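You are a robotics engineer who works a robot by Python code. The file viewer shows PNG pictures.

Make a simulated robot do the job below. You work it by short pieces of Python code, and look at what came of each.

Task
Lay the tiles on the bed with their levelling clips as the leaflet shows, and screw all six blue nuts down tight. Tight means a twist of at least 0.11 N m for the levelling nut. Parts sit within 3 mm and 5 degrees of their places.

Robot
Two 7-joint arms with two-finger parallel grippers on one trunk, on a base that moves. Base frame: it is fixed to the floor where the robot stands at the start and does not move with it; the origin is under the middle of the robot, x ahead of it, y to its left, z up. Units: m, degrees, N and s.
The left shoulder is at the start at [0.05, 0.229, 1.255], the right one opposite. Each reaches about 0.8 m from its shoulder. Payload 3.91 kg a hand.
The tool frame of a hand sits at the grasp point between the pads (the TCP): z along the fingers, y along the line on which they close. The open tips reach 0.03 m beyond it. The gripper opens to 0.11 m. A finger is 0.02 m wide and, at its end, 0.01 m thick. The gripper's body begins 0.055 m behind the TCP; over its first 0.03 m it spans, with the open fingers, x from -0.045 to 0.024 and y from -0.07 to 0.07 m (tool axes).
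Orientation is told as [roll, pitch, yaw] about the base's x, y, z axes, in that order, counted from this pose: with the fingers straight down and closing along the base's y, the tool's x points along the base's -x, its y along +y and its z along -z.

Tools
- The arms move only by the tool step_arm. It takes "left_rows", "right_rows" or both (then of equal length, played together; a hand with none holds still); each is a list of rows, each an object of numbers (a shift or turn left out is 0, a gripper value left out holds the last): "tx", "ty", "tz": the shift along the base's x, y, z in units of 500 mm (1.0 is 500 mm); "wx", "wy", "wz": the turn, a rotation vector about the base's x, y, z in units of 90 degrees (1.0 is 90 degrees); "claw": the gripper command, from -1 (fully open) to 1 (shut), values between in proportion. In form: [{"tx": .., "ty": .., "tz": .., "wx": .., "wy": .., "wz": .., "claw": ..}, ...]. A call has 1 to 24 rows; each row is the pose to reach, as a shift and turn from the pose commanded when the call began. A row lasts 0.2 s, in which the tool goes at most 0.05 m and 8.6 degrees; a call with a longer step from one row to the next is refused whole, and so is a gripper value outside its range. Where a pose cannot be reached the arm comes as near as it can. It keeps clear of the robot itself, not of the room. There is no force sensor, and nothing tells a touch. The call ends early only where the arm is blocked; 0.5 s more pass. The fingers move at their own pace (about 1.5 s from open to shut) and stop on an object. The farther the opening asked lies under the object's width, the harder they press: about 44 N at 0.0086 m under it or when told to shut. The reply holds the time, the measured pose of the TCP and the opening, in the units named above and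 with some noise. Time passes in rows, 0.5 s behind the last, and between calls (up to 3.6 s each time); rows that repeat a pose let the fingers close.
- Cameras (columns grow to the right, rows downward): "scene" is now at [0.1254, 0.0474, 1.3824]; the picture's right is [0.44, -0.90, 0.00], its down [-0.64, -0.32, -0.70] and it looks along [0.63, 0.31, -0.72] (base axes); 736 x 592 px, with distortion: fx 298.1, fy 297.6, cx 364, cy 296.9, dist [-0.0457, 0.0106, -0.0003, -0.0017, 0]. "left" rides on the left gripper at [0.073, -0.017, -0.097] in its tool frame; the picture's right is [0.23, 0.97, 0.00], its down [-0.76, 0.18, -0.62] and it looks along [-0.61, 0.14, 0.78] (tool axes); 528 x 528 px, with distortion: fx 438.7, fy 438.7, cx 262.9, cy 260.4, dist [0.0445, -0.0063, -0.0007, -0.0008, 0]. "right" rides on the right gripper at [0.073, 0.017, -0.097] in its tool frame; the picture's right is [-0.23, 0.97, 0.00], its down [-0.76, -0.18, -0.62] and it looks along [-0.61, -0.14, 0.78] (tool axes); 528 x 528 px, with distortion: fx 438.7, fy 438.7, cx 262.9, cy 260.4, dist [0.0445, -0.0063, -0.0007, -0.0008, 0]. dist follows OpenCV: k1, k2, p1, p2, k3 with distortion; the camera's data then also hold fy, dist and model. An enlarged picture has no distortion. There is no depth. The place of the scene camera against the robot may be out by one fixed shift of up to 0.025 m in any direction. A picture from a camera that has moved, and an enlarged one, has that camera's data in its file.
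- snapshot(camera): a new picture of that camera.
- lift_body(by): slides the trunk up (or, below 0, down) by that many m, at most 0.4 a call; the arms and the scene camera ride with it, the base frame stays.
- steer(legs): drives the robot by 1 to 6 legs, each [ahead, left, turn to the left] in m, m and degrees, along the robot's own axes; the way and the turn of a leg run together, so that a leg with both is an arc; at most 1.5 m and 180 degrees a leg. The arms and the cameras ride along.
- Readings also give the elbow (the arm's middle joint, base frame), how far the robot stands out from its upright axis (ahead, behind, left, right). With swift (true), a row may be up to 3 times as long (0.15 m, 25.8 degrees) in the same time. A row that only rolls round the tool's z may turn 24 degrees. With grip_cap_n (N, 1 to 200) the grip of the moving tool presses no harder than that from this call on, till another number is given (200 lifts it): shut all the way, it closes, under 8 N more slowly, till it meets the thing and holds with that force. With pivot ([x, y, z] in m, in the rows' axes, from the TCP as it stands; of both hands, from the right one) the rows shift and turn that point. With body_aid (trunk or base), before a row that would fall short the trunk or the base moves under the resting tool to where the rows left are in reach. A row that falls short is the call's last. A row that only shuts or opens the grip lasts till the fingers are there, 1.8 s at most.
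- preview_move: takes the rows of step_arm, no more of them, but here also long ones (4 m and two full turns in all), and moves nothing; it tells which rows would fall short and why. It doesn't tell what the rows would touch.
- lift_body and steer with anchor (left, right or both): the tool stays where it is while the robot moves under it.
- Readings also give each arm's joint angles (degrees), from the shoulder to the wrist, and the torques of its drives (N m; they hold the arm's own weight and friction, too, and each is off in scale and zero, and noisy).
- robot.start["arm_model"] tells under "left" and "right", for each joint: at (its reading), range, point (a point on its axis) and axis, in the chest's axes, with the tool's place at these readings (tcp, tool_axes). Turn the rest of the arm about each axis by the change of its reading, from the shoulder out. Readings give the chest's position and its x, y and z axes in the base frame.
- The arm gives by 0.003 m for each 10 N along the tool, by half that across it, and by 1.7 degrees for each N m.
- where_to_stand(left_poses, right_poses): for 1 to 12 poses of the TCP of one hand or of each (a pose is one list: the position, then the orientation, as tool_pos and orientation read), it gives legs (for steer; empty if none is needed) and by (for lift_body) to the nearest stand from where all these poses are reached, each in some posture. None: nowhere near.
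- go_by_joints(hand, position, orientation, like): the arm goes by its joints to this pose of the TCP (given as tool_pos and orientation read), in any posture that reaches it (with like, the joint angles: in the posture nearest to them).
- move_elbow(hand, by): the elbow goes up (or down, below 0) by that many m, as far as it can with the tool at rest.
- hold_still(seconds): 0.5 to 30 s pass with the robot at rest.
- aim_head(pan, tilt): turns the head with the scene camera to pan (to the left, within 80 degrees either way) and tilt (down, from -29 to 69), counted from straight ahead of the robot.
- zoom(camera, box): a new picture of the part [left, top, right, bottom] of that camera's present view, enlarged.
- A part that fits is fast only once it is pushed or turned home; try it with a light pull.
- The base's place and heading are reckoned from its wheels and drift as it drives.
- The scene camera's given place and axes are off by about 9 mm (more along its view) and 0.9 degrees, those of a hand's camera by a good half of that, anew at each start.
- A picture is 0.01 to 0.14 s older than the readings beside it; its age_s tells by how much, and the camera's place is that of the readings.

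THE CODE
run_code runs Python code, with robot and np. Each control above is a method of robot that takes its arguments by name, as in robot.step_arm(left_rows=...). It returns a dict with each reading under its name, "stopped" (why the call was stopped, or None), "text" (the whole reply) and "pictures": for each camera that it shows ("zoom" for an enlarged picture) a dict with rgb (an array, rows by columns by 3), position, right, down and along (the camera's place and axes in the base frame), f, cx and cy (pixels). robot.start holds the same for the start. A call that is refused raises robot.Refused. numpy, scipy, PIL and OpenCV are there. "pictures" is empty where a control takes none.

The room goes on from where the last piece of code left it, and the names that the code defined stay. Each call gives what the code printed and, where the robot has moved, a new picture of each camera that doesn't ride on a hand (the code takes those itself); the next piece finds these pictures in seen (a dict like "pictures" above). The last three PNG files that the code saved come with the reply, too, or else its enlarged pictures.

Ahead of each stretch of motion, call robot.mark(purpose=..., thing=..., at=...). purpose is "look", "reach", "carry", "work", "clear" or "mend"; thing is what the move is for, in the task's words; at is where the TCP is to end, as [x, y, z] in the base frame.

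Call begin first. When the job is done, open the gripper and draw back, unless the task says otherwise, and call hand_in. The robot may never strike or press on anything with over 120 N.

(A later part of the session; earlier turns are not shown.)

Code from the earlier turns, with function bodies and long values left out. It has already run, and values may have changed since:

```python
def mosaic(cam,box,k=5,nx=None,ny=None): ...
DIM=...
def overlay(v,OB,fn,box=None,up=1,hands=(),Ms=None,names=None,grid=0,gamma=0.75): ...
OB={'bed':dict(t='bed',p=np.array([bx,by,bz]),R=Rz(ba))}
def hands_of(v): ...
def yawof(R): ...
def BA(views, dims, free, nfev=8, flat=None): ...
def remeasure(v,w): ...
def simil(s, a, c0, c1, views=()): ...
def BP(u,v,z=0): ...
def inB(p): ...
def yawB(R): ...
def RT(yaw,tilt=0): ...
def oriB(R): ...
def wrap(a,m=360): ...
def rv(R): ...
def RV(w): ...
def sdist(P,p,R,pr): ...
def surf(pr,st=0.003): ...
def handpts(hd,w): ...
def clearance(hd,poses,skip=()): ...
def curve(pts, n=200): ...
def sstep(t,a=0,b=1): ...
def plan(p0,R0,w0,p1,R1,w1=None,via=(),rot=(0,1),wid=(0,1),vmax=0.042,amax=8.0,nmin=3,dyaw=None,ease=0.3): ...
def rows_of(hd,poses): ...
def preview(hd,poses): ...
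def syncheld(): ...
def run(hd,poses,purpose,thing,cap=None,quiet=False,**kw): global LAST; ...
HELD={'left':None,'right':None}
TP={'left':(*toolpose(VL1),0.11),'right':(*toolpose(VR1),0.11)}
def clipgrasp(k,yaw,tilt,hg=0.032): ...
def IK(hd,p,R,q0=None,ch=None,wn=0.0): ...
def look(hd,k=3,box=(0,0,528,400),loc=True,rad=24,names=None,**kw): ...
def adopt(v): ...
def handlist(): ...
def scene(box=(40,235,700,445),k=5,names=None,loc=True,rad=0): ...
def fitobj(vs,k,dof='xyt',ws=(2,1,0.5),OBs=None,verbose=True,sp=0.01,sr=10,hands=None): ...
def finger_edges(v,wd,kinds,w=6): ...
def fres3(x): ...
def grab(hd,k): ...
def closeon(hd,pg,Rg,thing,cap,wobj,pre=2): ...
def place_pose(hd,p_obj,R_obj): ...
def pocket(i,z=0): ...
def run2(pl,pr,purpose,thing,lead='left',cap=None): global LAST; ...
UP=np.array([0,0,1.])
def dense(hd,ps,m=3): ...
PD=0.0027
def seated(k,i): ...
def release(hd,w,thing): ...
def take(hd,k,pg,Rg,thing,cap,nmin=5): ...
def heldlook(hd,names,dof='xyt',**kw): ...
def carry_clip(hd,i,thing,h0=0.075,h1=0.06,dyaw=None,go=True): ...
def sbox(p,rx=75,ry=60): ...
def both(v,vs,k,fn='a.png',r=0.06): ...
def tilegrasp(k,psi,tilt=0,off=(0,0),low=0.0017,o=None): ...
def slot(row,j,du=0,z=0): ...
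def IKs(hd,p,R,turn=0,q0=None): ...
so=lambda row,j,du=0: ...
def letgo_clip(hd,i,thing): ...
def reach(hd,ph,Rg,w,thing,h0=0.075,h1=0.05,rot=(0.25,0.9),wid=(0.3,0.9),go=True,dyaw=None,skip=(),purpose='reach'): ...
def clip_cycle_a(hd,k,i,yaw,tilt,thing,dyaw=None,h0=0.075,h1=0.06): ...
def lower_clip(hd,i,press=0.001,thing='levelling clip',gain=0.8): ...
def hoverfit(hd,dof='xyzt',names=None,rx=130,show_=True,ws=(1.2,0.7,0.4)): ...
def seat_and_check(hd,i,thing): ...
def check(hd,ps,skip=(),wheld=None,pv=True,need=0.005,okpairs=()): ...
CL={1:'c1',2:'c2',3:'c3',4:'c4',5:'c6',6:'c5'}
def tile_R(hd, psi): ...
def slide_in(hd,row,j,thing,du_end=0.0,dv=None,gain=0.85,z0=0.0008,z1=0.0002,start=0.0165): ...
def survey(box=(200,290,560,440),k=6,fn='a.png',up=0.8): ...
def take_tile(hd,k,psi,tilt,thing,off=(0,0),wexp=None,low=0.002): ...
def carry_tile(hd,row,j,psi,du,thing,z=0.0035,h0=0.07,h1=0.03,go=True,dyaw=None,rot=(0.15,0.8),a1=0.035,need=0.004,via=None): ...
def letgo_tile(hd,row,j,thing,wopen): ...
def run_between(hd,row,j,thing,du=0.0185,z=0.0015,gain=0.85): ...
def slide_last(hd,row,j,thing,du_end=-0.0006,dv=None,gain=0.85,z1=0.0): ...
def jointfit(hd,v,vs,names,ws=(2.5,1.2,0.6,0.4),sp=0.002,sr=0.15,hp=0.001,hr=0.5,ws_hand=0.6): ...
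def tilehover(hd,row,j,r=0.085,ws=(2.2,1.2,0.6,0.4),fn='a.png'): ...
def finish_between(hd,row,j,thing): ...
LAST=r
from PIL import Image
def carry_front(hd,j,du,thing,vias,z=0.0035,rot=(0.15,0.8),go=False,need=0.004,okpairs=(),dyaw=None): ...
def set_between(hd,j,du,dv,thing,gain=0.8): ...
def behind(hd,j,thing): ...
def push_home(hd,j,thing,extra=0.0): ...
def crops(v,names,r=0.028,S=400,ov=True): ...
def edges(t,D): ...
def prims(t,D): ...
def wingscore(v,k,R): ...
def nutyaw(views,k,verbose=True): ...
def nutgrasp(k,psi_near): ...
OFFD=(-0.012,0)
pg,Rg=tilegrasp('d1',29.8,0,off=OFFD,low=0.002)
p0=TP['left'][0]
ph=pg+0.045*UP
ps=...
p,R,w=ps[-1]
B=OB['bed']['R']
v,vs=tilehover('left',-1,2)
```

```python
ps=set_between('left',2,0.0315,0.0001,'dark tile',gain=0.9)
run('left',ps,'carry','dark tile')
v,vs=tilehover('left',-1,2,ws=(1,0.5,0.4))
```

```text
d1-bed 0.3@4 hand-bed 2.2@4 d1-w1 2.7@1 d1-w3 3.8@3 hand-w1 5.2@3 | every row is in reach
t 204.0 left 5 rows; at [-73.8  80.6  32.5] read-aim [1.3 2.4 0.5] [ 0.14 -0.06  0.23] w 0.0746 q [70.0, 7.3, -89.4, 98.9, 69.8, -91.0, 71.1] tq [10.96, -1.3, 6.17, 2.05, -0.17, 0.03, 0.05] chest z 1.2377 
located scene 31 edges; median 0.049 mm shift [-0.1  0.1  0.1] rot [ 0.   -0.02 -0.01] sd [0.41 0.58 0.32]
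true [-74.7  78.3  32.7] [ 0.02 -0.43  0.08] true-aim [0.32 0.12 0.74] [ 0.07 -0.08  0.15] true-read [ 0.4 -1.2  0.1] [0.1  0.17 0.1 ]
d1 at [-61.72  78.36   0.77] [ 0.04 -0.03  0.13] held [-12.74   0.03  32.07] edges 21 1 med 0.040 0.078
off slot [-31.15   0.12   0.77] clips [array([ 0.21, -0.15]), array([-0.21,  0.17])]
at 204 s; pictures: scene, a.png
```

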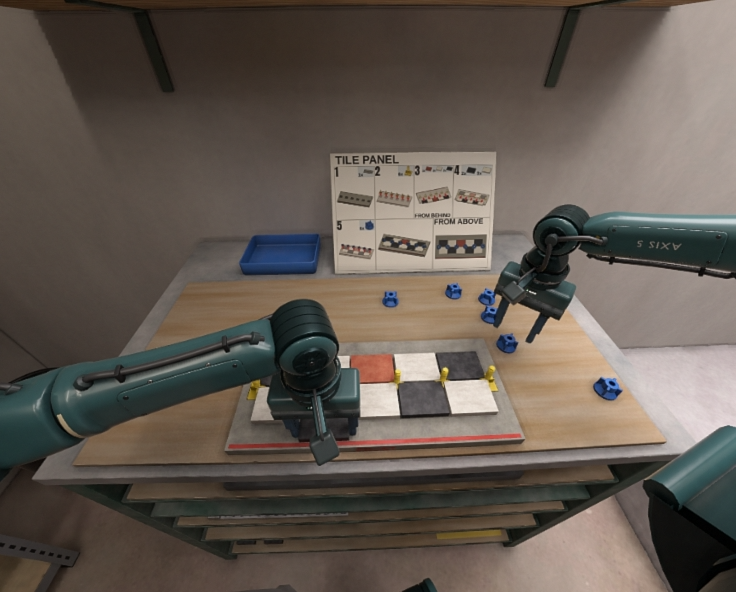

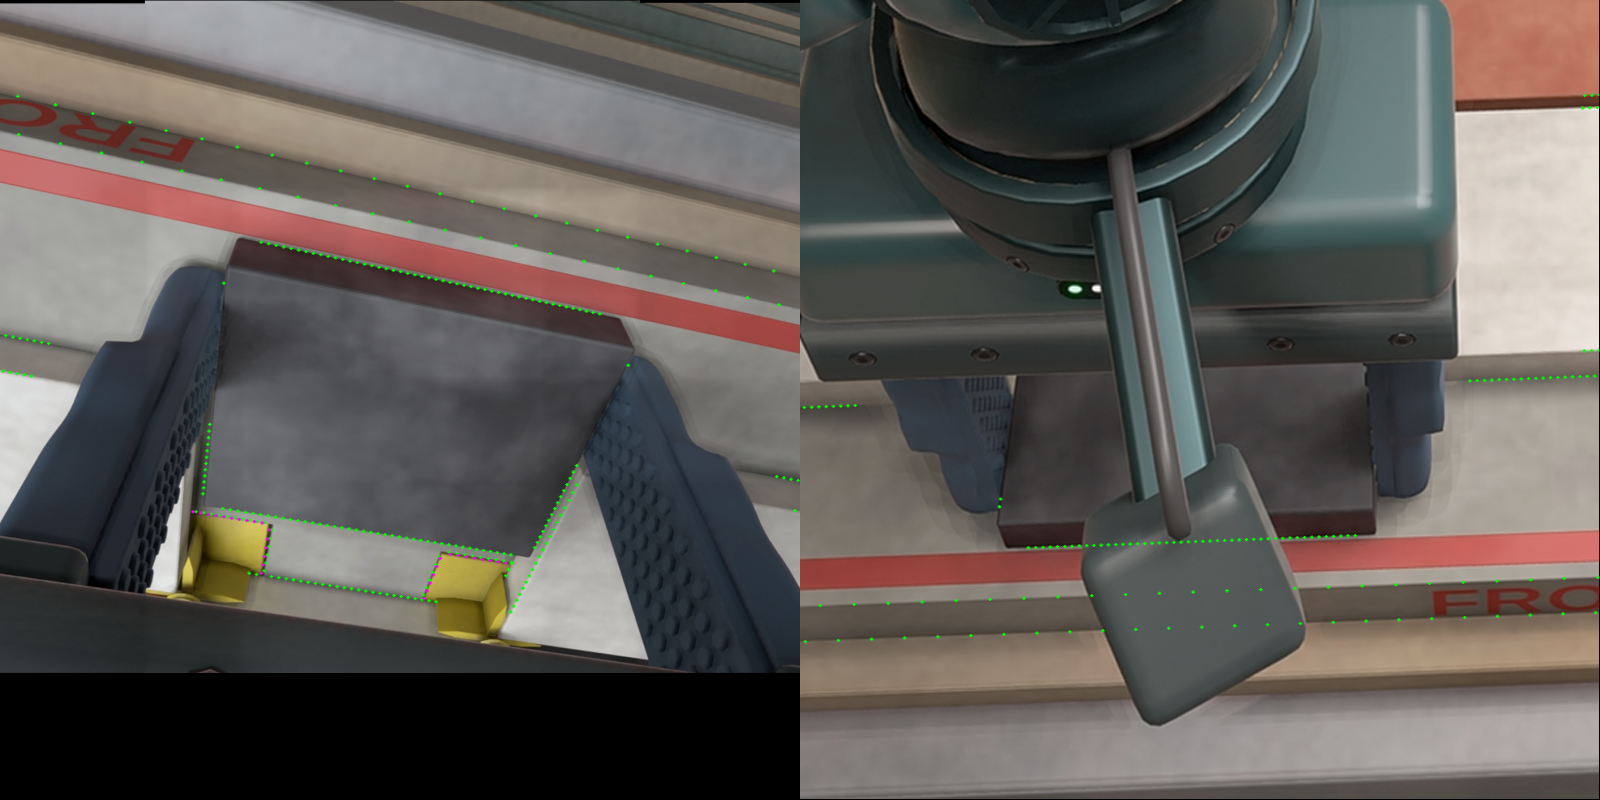

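```python
v=behind('left',2,'dark tile')
e=(inB(OB['d1']['p'])-inB(slot(-1,2)))*1000
if abs(e[1])<1.2 and abs(e[0]+31.2)<1.5 and abs(wrap(yawB(OB['d1']['R']),180))<1.2:
    v=push_home('left',2,'dark tile',extra=-0.0005)
```

```text
left 6 rows; clear: hand-d1 2.5@12 hand-bed 3.1@17 hand-w1 5.8@0 hand-w3 6.2@0 hand-board 20.4@17 | every row is in reach
t 206.1 left 6 rows; at [-104.3   80.3   31.9] read-aim [ 0.9  1.9 -0.9] [ 0.4  -0.2   0.06] w 0.0522 q [68.9, 9.0, -90.1, 105.5, 68.8, -92.5, 75.8] tq [10.65, -1.16, 6.06, 2.27, 0.01, -0.03, 0.06] chest z 1.2377 
located left 8 edges; median 0.023 mm shift [ 0.3  1.1 -0.5] rot [ 0.2   0.02 -0.1 ] sd [0.33 0.27 0.47]
true [-104.4   79.5   32.4] [ 0.19 -0.05 -0.1 ] true-aim [ 0.79  1.11 -0.4 ] [ 0.19 -0.05 -0.1 ] true-read [ 0.2 -0.4 -0.8] [-0.03  0.21 -0.19]
d1 at [-61.22  78.74   0.  ] ori [ 0.    0.   -0.04] moved [0.5  0.38 0.  ] [ 0.    0.   -0.17] edges [2] pts 80 med 0.016 sd [0.09 0.05 0.22]
off slot [-30.65   0.49   0.  ]
every row is in reach
t 208.0 left 8 rows; at [-70.6  80.9  33.7] read-aim [-0.5  1.9  0.9] [ 0.24 -0.08  0.09] w 0.0522 q [69.8, 6.8, -88.9, 97.7, 69.7, -91.6, 70.2] tq [11.91, -1.05, 6.22, 1.99, -0.09, -0.01, -0.01] chest z 1.2377 
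located left 10 edges; median 0.038 mm shift [-0.8 -0.9  0.1] rot [ 0.17 -0.04 -0.01] sd [0.36 0.13 0.28]
true [-70.9  78.7  33.1] [ 0.21 -0.11 -0.04] true-aim [-0.87 -0.34  0.3 ] [ 0.15 -0.09 -0.01] true-read [-0.8 -1.6 -0.5] [-0.06  0.14 -0.04]
d1 at [-30.56  78.38   0.  ] ori [0.   0.   0.09] moved [ 0.01 -0.36  0.  ] [0.   0.   0.13] edges [2] pts 79 med 0.016 sd [0.09 0.06 0.23]
off slot [0.01 0.13 0.  ]
at 208 s; pictures: scene, a.png
```

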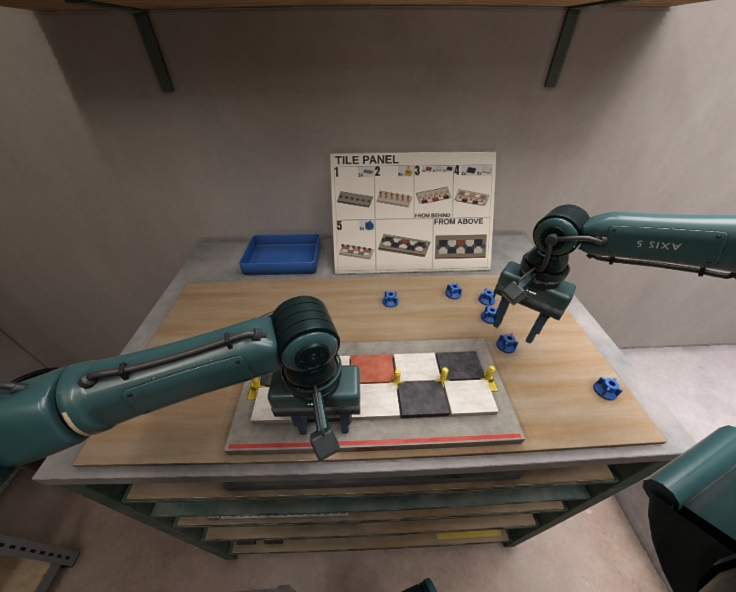

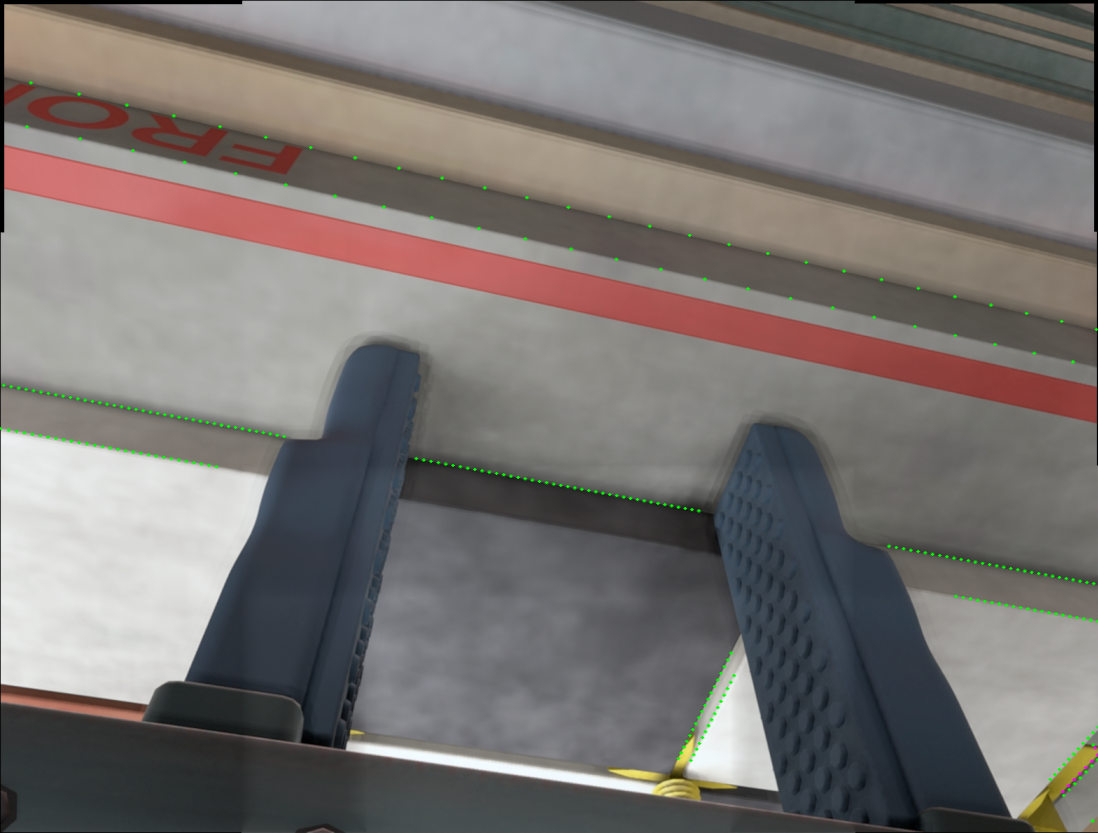

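```python
p0=TP['left'][0]; B=OB['bed']['R']; ph=BP(-0.07,0.43,0.14); Rg=RT(-72,18)
ps=plan(*TP['left'],ph,Rg,0.08,via=[p0+B@[-0.014,0,0.02],p0+B@[-0.014,0.0,0.085],p0+B@[-0.015,0.06,0.1]],rot=(0.3,1.0),wid=(0.4,0.9))
for p,R,w in ps: print(np.round(inB(p)*1000,1),np.round(oriB(R),1),round(w,3))
check('left',ps,need=0.004,okpairs=[('hand','d1'),('hand','w1'),('hand','w3')])
print({k:round(float(x[0])*1000,1) for k,x in CLR.items() if x[0]<0.03})
run('left',ps,'clear','dark tile')
vs=survey(box=(220,320,560,450),fn='b.png')
vl=look('left',names=[n for n in OB if OB[n]['t']!='nut']); adopt(vl); overlay(vl,OB,'a.png',up=0.7,hands=hands_of(vl));
```

```text
[-76.9  79.2  47.1] [ 0.2 -0.1 -0. ] 0.052
[-81.9  88.2  76.1] [-0.  -0.4 -1.4] 0.052
[-83.   99.7  90.2] [-1.  -2.1 -8.8] 0.053
[-83.4 113.4 100.3] [ -1.9  -3.9 -16.1] 0.057
[-83.3 129.8 108.5] [ -2.4  -5.8 -23.5] 0.061
[-82.9 149.6 115.4] [ -2.8  -7.7 -30.8] 0.064
[-82.1 173.7 121.3] [ -2.8  -9.7 -38.2] 0.067
[-81.  203.5 126.4] [ -2.7 -11.7 -45.6] 0.07
[-79.5 240.9 130.8] [ -2.2 -13.6 -53.1] 0.074
[-77.7 280.9 134.1] [ -1.7 -15.1 -59.2] 0.077
[-75.7 320.9 136.3] [ -1.1 -16.3 -64. ] 0.08
[-73.7 361.  138. ] [ -0.6 -17.1 -67.7] 0.08
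[-71.7 397.6 139.2] [ -0.3 -17.6 -70.3] 0.08
[-70.5 420.9 139.8] [ -0.1 -17.9 -71.6] 0.08
[-70. 430. 140.] [  0. -18. -72.] 0.08
left 15 rows; clear: hand-d1 3.2@0 hand-w1 4.1@0 hand-w3 6.5@0 hand-bed 7.9@0 hand-board 25.2@0 | every row is in reach
{('hand', 'board'): 25.2, ('hand', 'bed'): 7.9, ('hand', 'd1'): 3.2, ('hand', 'w1'): 4.1, ('hand', 'w3'): 6.5}
t 211.4 left 15 rows; at [-68.9 432.2 139.9] read-aim [ 1.1  2.2 -0.1] [-0.15  0.15  0.2 ] w 0.0797 q [73.9, 58.0, -69.7, 93.4, 97.4, -87.6, -58.1] tq [11.65, 1.13, 6.42, 1.01, 0.17, 0.05, 0.06] chest z 1.2389 
located scene 28 edges; median 0.066 mm shift [-0.2  0.4  0.2] rot [-0.02 -0.04 -0.02] sd [0.3  0.6  0.26]
d3 (1, 1) off [0.94 0.21] -0.11 | d2 (1, 5) off [ 0.48 -0.94] 0.01 | r (1, 3) off [0.71 0.54] 0.27 | w2 (1, 2) off [0.31 0.06] -0.3 | w4 (1, 4) off [ 0.35 -0.82] 0.14 | w3 (-1, 3) off [ 0.62 -0.67] 0.22 | w5 (-1, 5) off [ 0.04 -1.08] 0.09 | d4 (-1, 4) off [ 0.89 -0.68] 0.19 | w1 (-1, 1) off [-0.19 -0.45] 0.27 | d1 (-1, 2) off [0.12 0.35] 0.1 | 
c1 [0.29 0.17] c2 [ 0.27 -0.09] c3 [-0.12  0.15] c4 [ 0.08 -0.28] c6 [ 0.19 -0.34] c5 [ 0.07 -0.52] 
located left 24 edges; median 0.139 mm shift [-1.7  0.3  1.7] rot [0.25 0.06 0.42] sd [0.35 0.39 0.64]
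true [-70.8 431.6 141.3] [  0.11 -17.76 -71.62] true-aim [-0.79  1.57  1.29] [ 0.26 -0.02  0.42] true-read [-1.5  0.4  0.1] [ 0.49 -0.34  0.29]
at 211 s; pictures: scene, b.png, a.png
```

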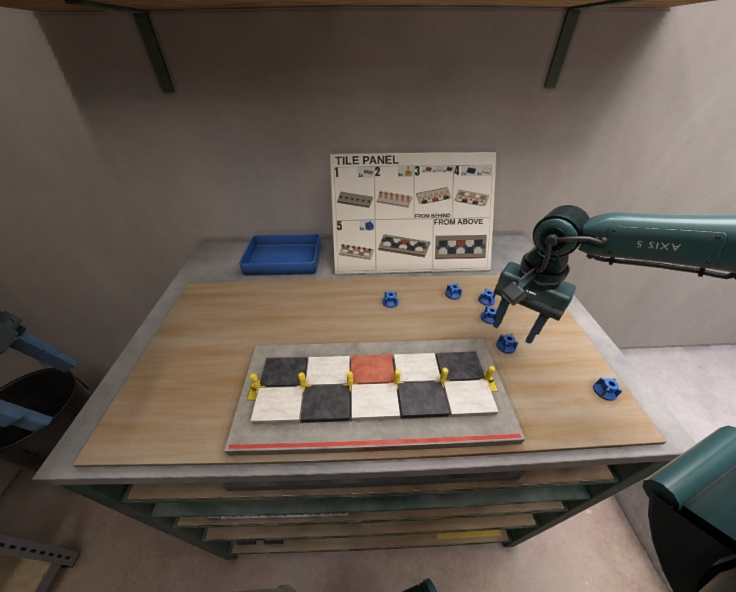

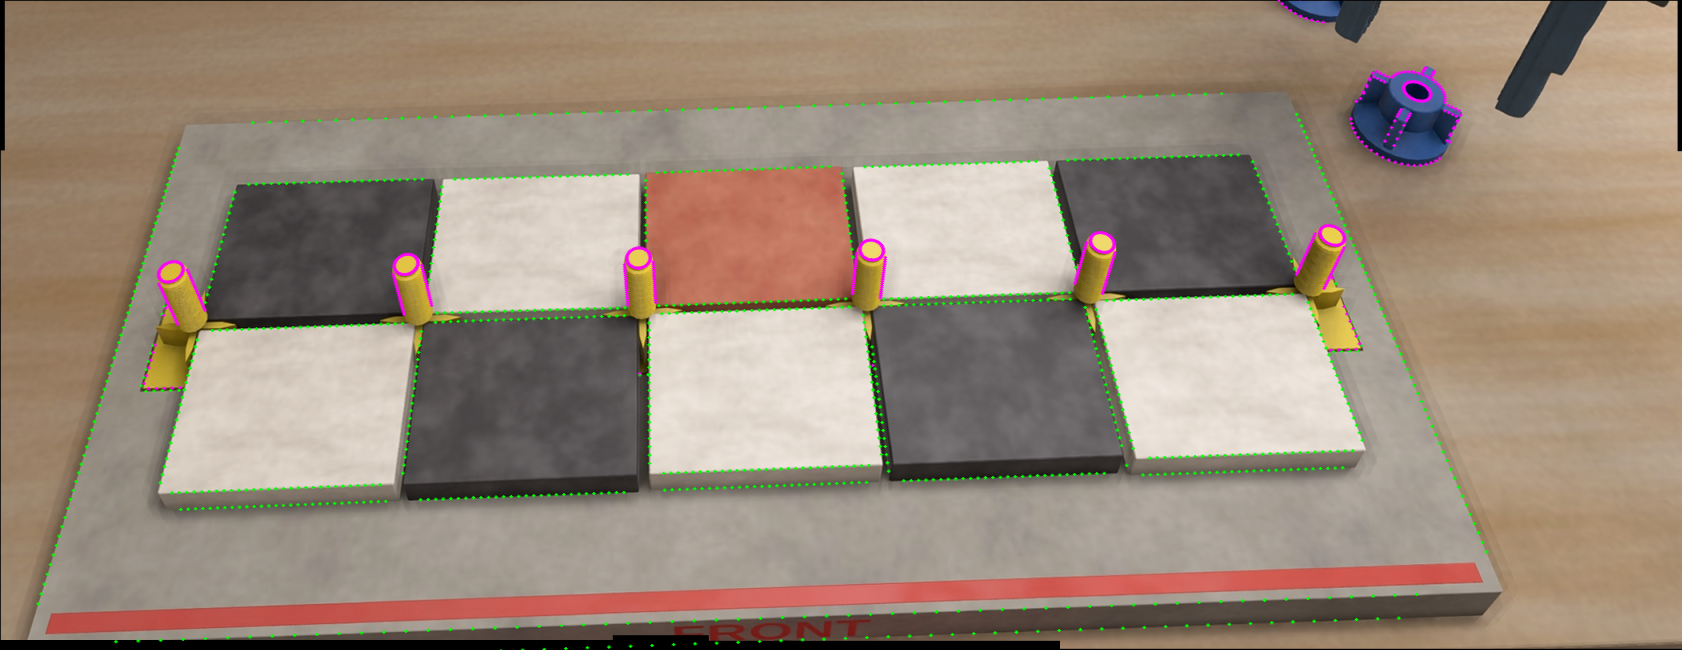

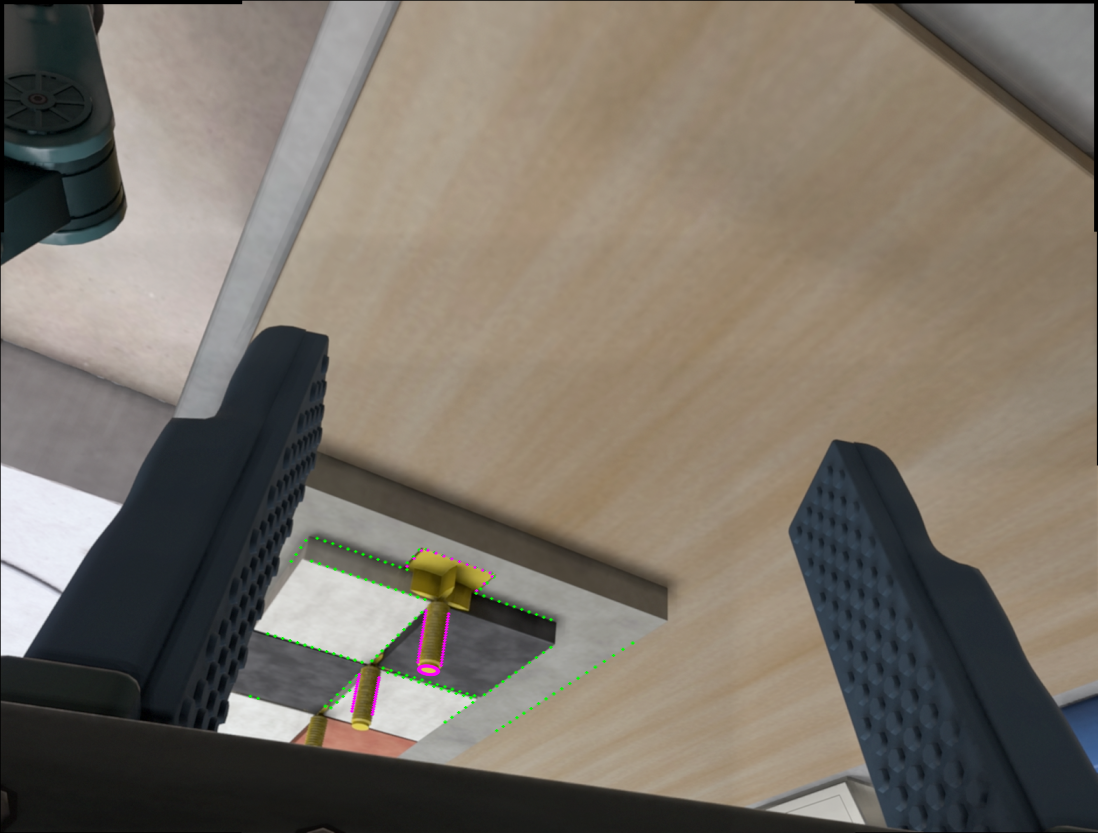

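```python
z1=mosaic('scene',[328,150,500,278],6)
Image.fromarray(z1.rgb).resize((int(z1.rgb.shape[1]*1.5),int(z1.rgb.shape[0]*1.5)),Image.LANCZOS).save('a.png')
z=robot.zoom(camera='left',box=[165,250,253,338]); Image.fromarray(z['pictures']['zoom']['rgb'][::-1,::-1]).resize((1000,1000),Image.LANCZOS).save('b.png')
v=look('right',names=[n for n in OB]); adopt(v); overlay(v,OB,'c.png',up=0.7,hands=hands_of(v));
```

```text
located right 19 edges; median 0.093 mm shift [ 0.6  0.1 -0.4] rot [-0.05 -0.01 -0.15] sd [0.39 0.38 0.22]
true [  93.5 -275.5   54.5] [ -0.05  -0.03 -41.02] true-aim [ 0.43 -0.29 -0.39] [-0.05  0.01 -0.15] true-read [ 1.2 -0.6 -1.1] [-0.21  0.21 -0.06]
at 211 s; pictures: a.png, b.png, c.png
```

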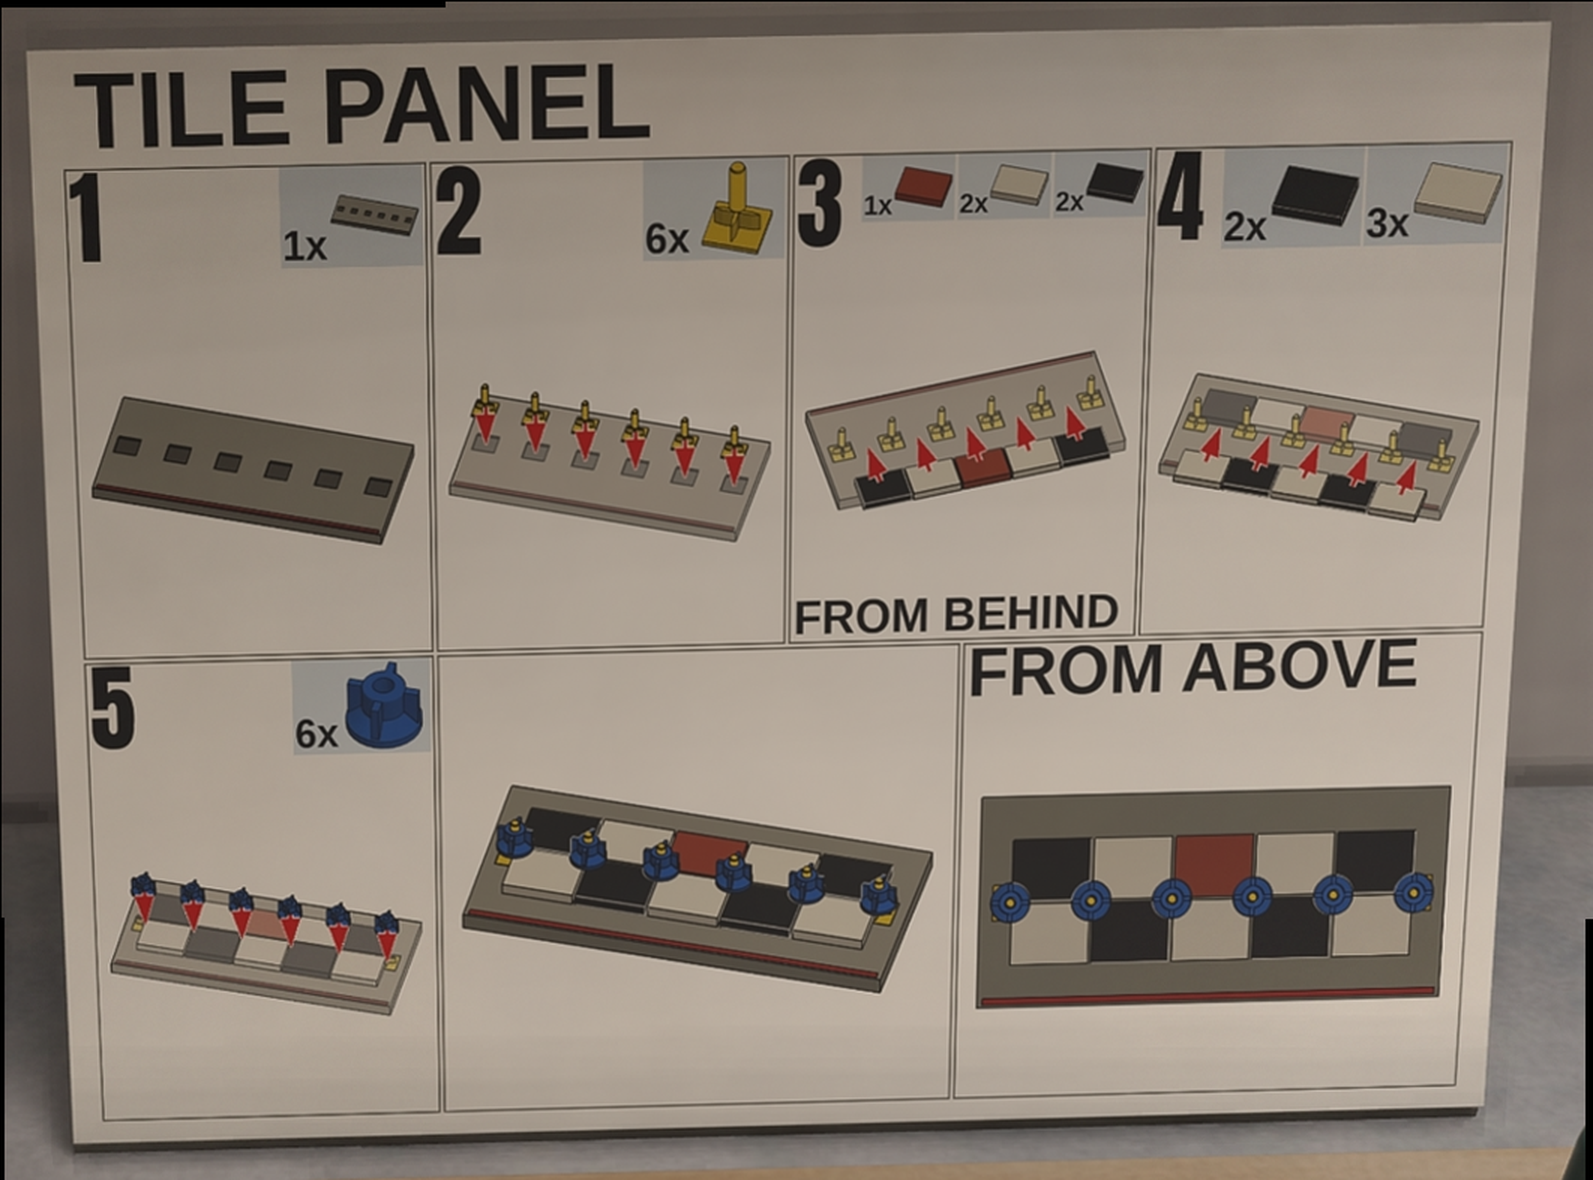

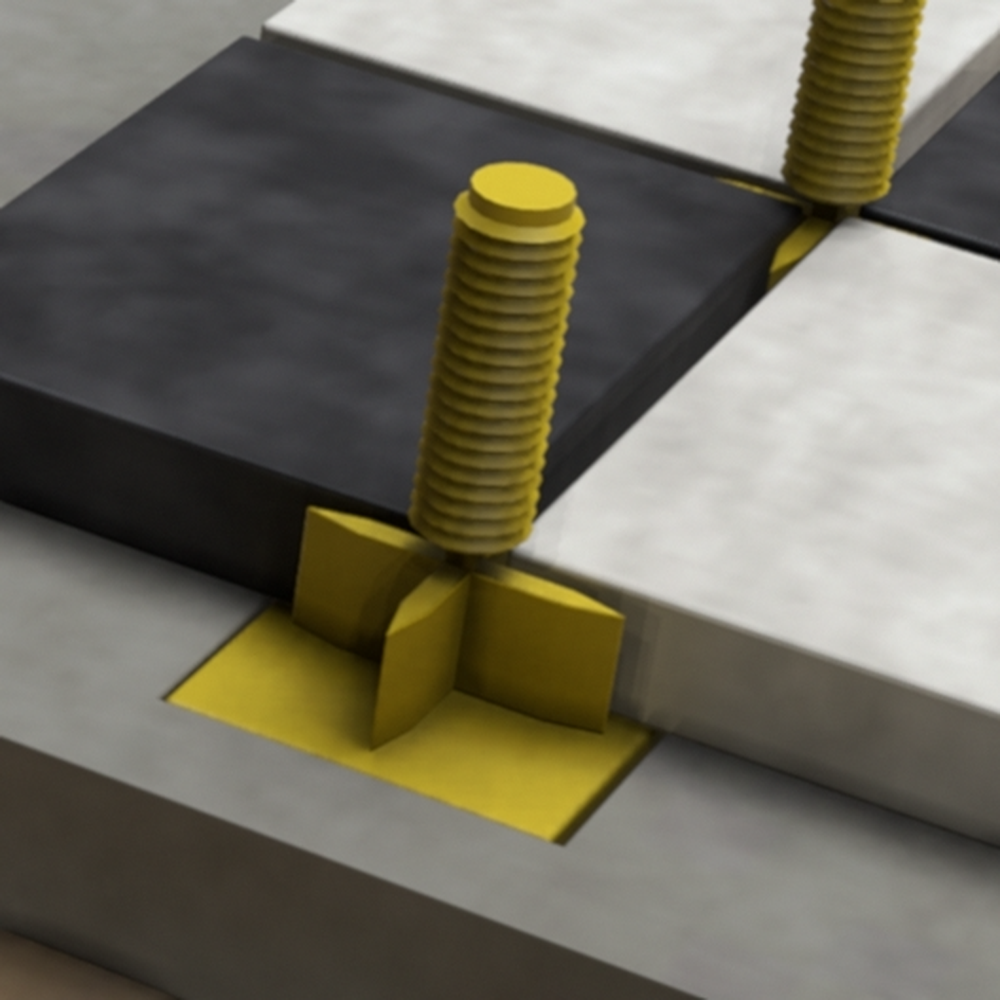

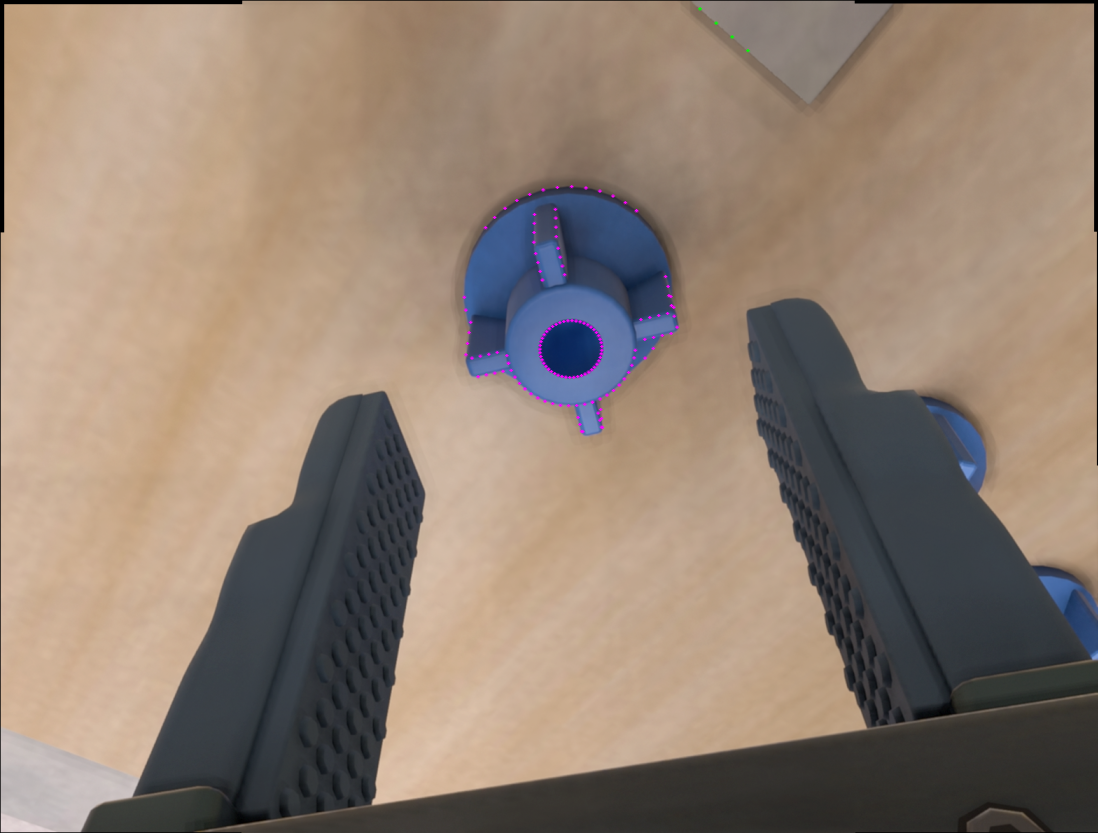

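```python
def take_nut(hd,k,psi,cap=15):
    pg,Rg,psi=nutgrasp(k,psi); print('grasp clear',clearance(hd,[(pg,Rg,TP[hd][2])]))
    take(hd,k,pg,Rg,'blue nut',cap,nmin=4)
    v=look(hd,loc=False); fitobj([v],k,dof='xyzt',ws=(1.8,0.8,0.4),sp=0.002,sr=3); fitobj([v],k,dof='all',ws=(0.4,),sp=0.001,sr=1); grab(hd,k); print('held',np.round(HELD[hd][1]*1000,2),'w',LAST[hd+'_width']); return v
v=take_nut('right','n5',-40)
overlay(v,OB,'a.png',up=0.7,hands=hands_of(v));
def tq(hd='right',n=30):
    T=[];W=[];Q=[];P=[];O=[]
    for i in range(n):
        r=robot.zoom(camera='scene',box=[0,0,100,100]) if False else robot.snapshot(camera='left')
        if hd+'_joint torques' not in r: print(list(r.keys())); return
        T.append(r[hd+'_joint torques']); W.append(r[hd+'_width']); Q.append(r[hd+'_joint angles']); P.append(r[hd+'_tool_pos'])
    print('t',r['time_s'],'tq',np.round(np.mean(T,0),3),'sd',np.round(np.std(T,0),3),'w %.2f sd %.2f'%(np.mean(W)*1000,np.std(W)*1000))
tq(n=5)
```

```text
grasp clear hand-board 7.5@0 hand-n5 8.1@0 hand-bed 17.7@0 hand-n4 31.6@0 hand-c5 51.7@0
t 214.4 right 5 rows; at [  92.5 -274.1   21. ] read-aim [-0.6  1.1  1.2] [ 0.22 -0.06  0.03] w 0.0353 q [96.3, 79.2, -119.5, 101.4, -93.6, 66.7, -96.1] tq [7.06, -0.19, 5.7, 0.91, 0.22, -0.04, 0.17] chest z 1.2389 
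n5 at [  92.39 -274.67  -17.47] ori [ 0.    0.   49.28] moved [-0.67  0.53  0.16] [0.   0.   0.15] edges [14] pts 168 med 0.102 sd [0.11 0.07 0.21 0.1 ]
n5 at [  92.41 -274.65  -17.43] ori [-0.08 -0.1  49.3 ] moved [0.02 0.03 0.04] [ 0.02 -0.12  0.01] edges [14] pts 168 med 0.099 sd [0.11 0.1  0.3  0.25 0.34 0.11]
held [ 0.86 -0.   37.3 ] w 0.0353
['stopped', 'text', 'taken', 'pictures']
at 214 s; pictures: scene, a.png
```

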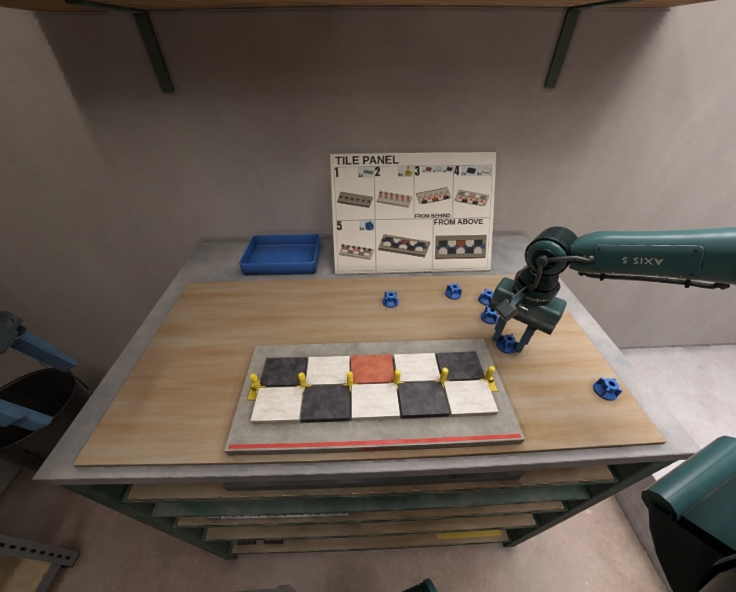

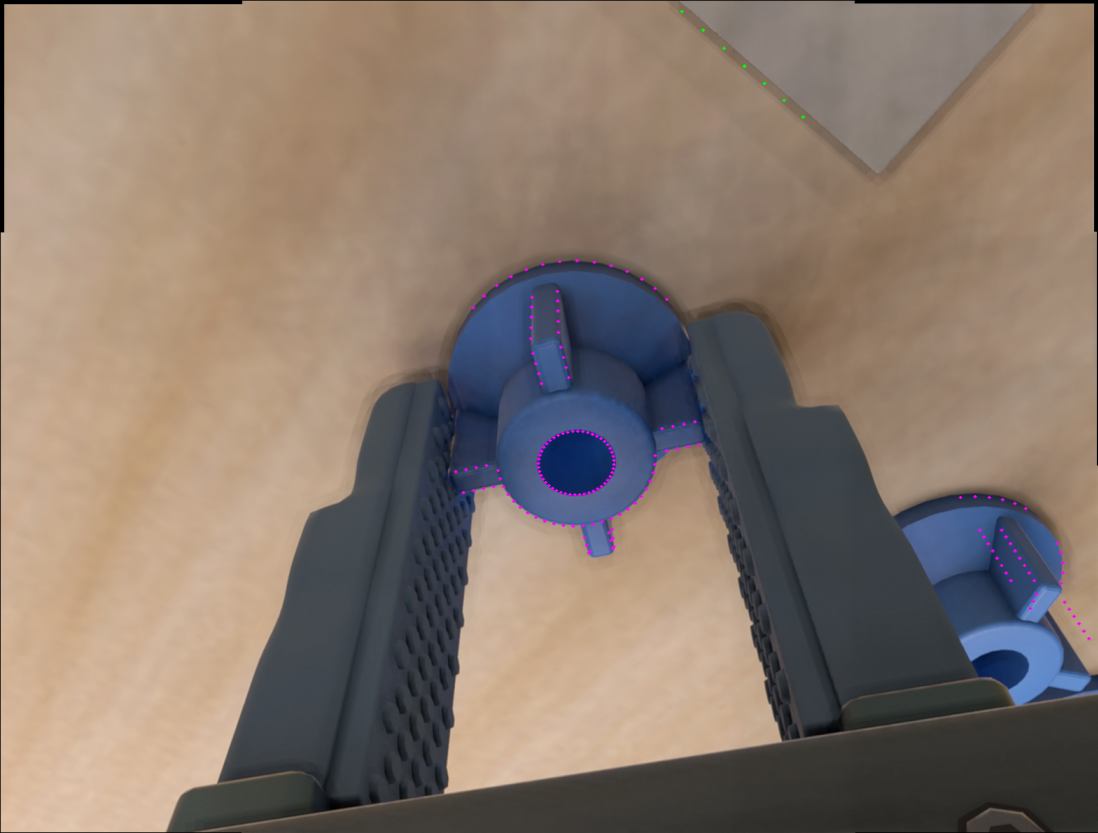

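```python
STOP=DIM['CH']-PD   # stem top above the bed
def nut_pose(hd,pn,psi):
    k,hp,hR=HELD[hd]; R=RT(psi,0); ax=(R@hR)[:,2]; R=RV(0.7*np.cross(ax,OB['bed']['R'][:,2]))@R; return pn-R@hp,R
def stem(i,z): q=inB(OB[CL[i]]['p']); return BP(q[0],q[1],z)
def carry_nut(hd,i,psi,gap=0.005,go=True,h0=0.09,rot=(0.1,0.88),via=None):
    p1,R1=nut_pose(hd,stem(i,STOP+gap),psi); p0=TP[hd][0]; dy=psi-oriB(TP[hd][1])[2]
    ps=plan(*TP[hd],p1,R1,via=[p0+0.06*UP,p0+(h0+0.02)*UP]+(via or [])+[p1+0.03*UP,p1+0.015*UP],rot=rot)
    check(hd,ps,wheld=LAST[hd+'_width'],need=0.0035); print({k:round(float(x[0])*1000,1) for k,x in CLR.items() if x[0]<0.02})
    if go: run(hd,ps,'carry','blue nut')
    return ps
def nuthover(hd,i,ws=(2.2,1.2,0.6,0.4),fn='a.png',r=0.05,hp=0.0007,hr=0.4):
    k=HELD[hd][0]; names=[n for n in OB if n!=k and OB[n]['t']!='nut']
    v=look(hd,names=names,sp=0.002,sr=0.25,verbose=False)
    vs=scene(box=sbox(OB[k]['p'],140,80),names=names)
    jointfit(hd,v,vs,names,ws=ws,hp=hp,hr=hr); both(v,vs,k,r=r,fn=fn)
    print('off stem',np.round((inB(OB[k]['p'])-inB(stem(i,0)))*1000,2))
    return v,vs
ps=carry_nut('right',5,60,go=False)
for p,R,w in ps: print(np.round(inB(p)*1000,1),np.round(oriB(R),1),round(w,3))
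run('right',ps,'carry','blue nut')
v,vs=nuthover('right',5)
```

```text
right 16 rows; clear: n5-board 5.3@0 n5-c6 7.0@47 hand-board 12.7@0 hand-c6 19.2@47 hand-bed 21.4@1 | every row is in reach
{('hand', 'board'): 12.7, ('hand', 'c6'): 19.2, ('n5', 'board'): 5.3, ('n5', 'c6'): 7.0}
[  92.9 -275.    35.4] [  0.    0.  -40.9] 0.0
[  90.5 -270.8   61.8] [ -0.   -0.  -36.8] 0.0
[  85.6 -262.4   78.1] [ -0.  -0. -29.] 0.0
[  79.4 -251.8   88.9] [ -0.   -0.  -21.3] 0.0
[  72.3 -239.7   96.6] [ -0.    0.  -13.5] 0.0
[  64.7 -226.6  102.1] [-0.   0.  -5.8] 0.0
[  56.7 -212.9  105.9] [-0.  0.  2.] 0.0
[  48.4 -198.8  108.3] [-0.   0.   9.7] 0.0
[  40.1 -184.5  109.6] [-0.1  0.  17.5] 0.0
[  31.9 -170.5  109.7] [-0.1  0.  25.2] 0.0
[  23.9 -156.9  108.8] [-0.1  0.  33. ] 0.0
[  16.4 -144.1  106.8] [-0.1  0.  40.7] 0.0
[   9.7 -132.5  103.7] [-0.1  0.  48.5] 0.0
[   4.5 -123.5   99.4] [-0.1  0.1 55.5] 0.0
[   1.8 -119.    95.2] [-0.1  0.1 60. ] 0.0
[   0.6 -116.9   86.5] [-0.1  0.1 60. ] 0.0
t 218.0 right 16 rows; at [  -1.4 -116.    85.6] read-aim [-2.   0.9 -0.9] [0.05 0.17 0.26] w 0.0352 q [100.8, 65.4, -114.0, 125.8, -94.7, 76.0, -159.9] tq [7.56, -0.47, 5.14, 0.68, 0.13, -0.1, 0.23] chest z 1.2409 
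located scene 45 edges; median 0.058 mm shift [-0.2  0.3  0.1] rot [-0.02 -0.04 -0.02] sd [0.33 0.37 0.29]
true [   0.9 -118.1   86.7] [-0.01  0.15 60.4 ] true-aim [ 0.32 -1.18  0.24] [-0.05  0.1   0.4 ] true-read [ 0.6 -2.5 -0.2] [-0.04 -0.08  0.13]
n5 at [   0.46 -118.93   49.31] [  0.31  -0.04 150.54] held [ 0.85 -0.02 37.44] edges 28 1 med 0.073 0.141
off stem [ 0.28 -1.22 49.31]
at 218 s; pictures: scene, a.png
```

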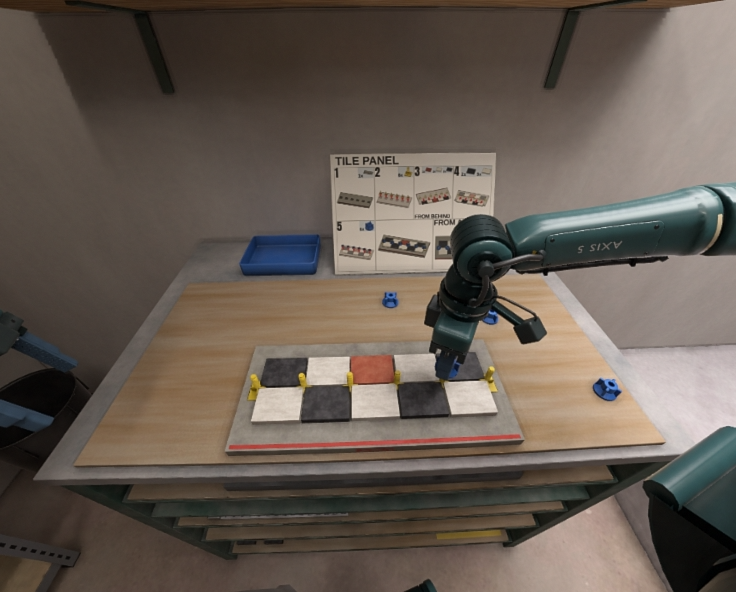

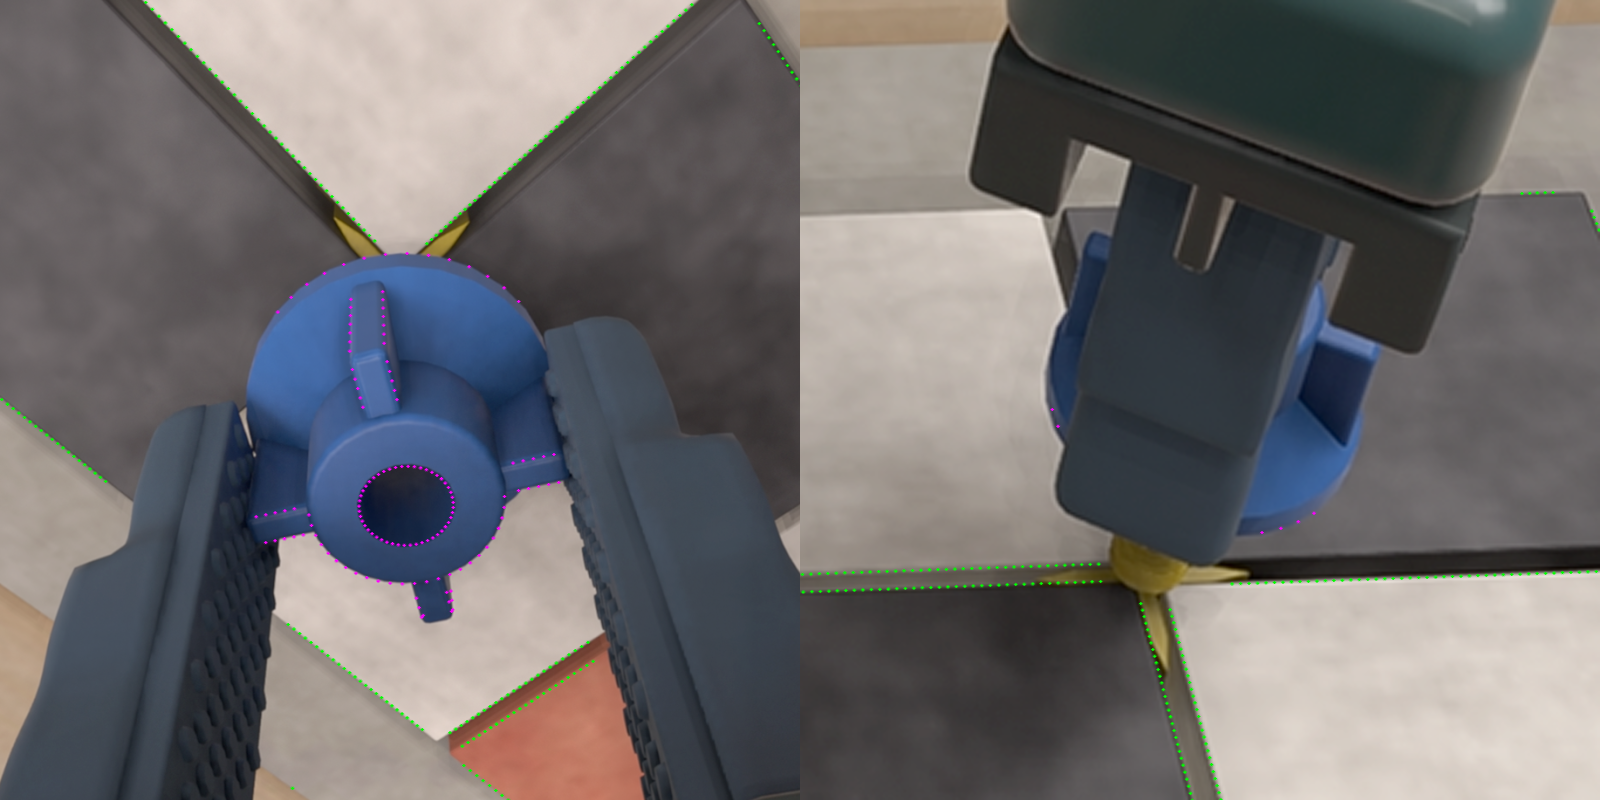

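```python
def nut_down(hd,i,zs,gain=0.9,purpose='carry',go=True):
    k=HELD[hd][0]; p,R,w=TP[hd]; q=inB(OB[k]['p']); s=inB(stem(i,0)); B=OB['bed']['R']; ps=[]
    for n,z in enumerate(zs):
        a=gain*min(1,(n+1)/1.3); ps.append((p+B@[a*(s[0]-q[0]),a*(s[1]-q[1]),z-q[2]],R,w))
    if go: return run(hd,ps,purpose,'blue nut')
    return ps
nut_down('right',5,[0.0475,0.0455,0.0435,0.041,0.039])
v,vs=nuthover('right',5,ws=(3,1.5,0.6,0.4),hp=0.001)
```

```text
t 219.4 right 5 rows; at [   1.5 -114.8   77.9] read-aim [0.8 2.2 1.5] [ 0.1   0.07 -0.25] w 0.0352 q [99.4, 64.8, -114.5, 125.3, -96.0, 74.8, -159.4] tq [7.67, -0.48, 5.12, 0.98, 0.13, -0.09, 0.2] chest z 1.2409 
located scene 46 edges; median 0.057 mm shift [-0.3  0.4  0.1] rot [-0.02 -0.04 -0.02] sd [0.33 0.37 0.28]
true [   1.  -116.9   76.7] [ 0.07  0.09 60.32] true-aim [0.37 0.05 0.24] [ 0.09  0.04 -0.08] true-read [ 1.  -1.5 -1.3] [-0.05  0.01  0.11]
n5 at [   0.56 -117.73   39.19] [  0.38  -0.11 150.46] held [ 0.86 -0.03 37.5 ] edges 26 1 med 0.064 0.528
off stem [ 0.37 -0.02 39.19]
at 219 s; pictures: scene, a.png
```

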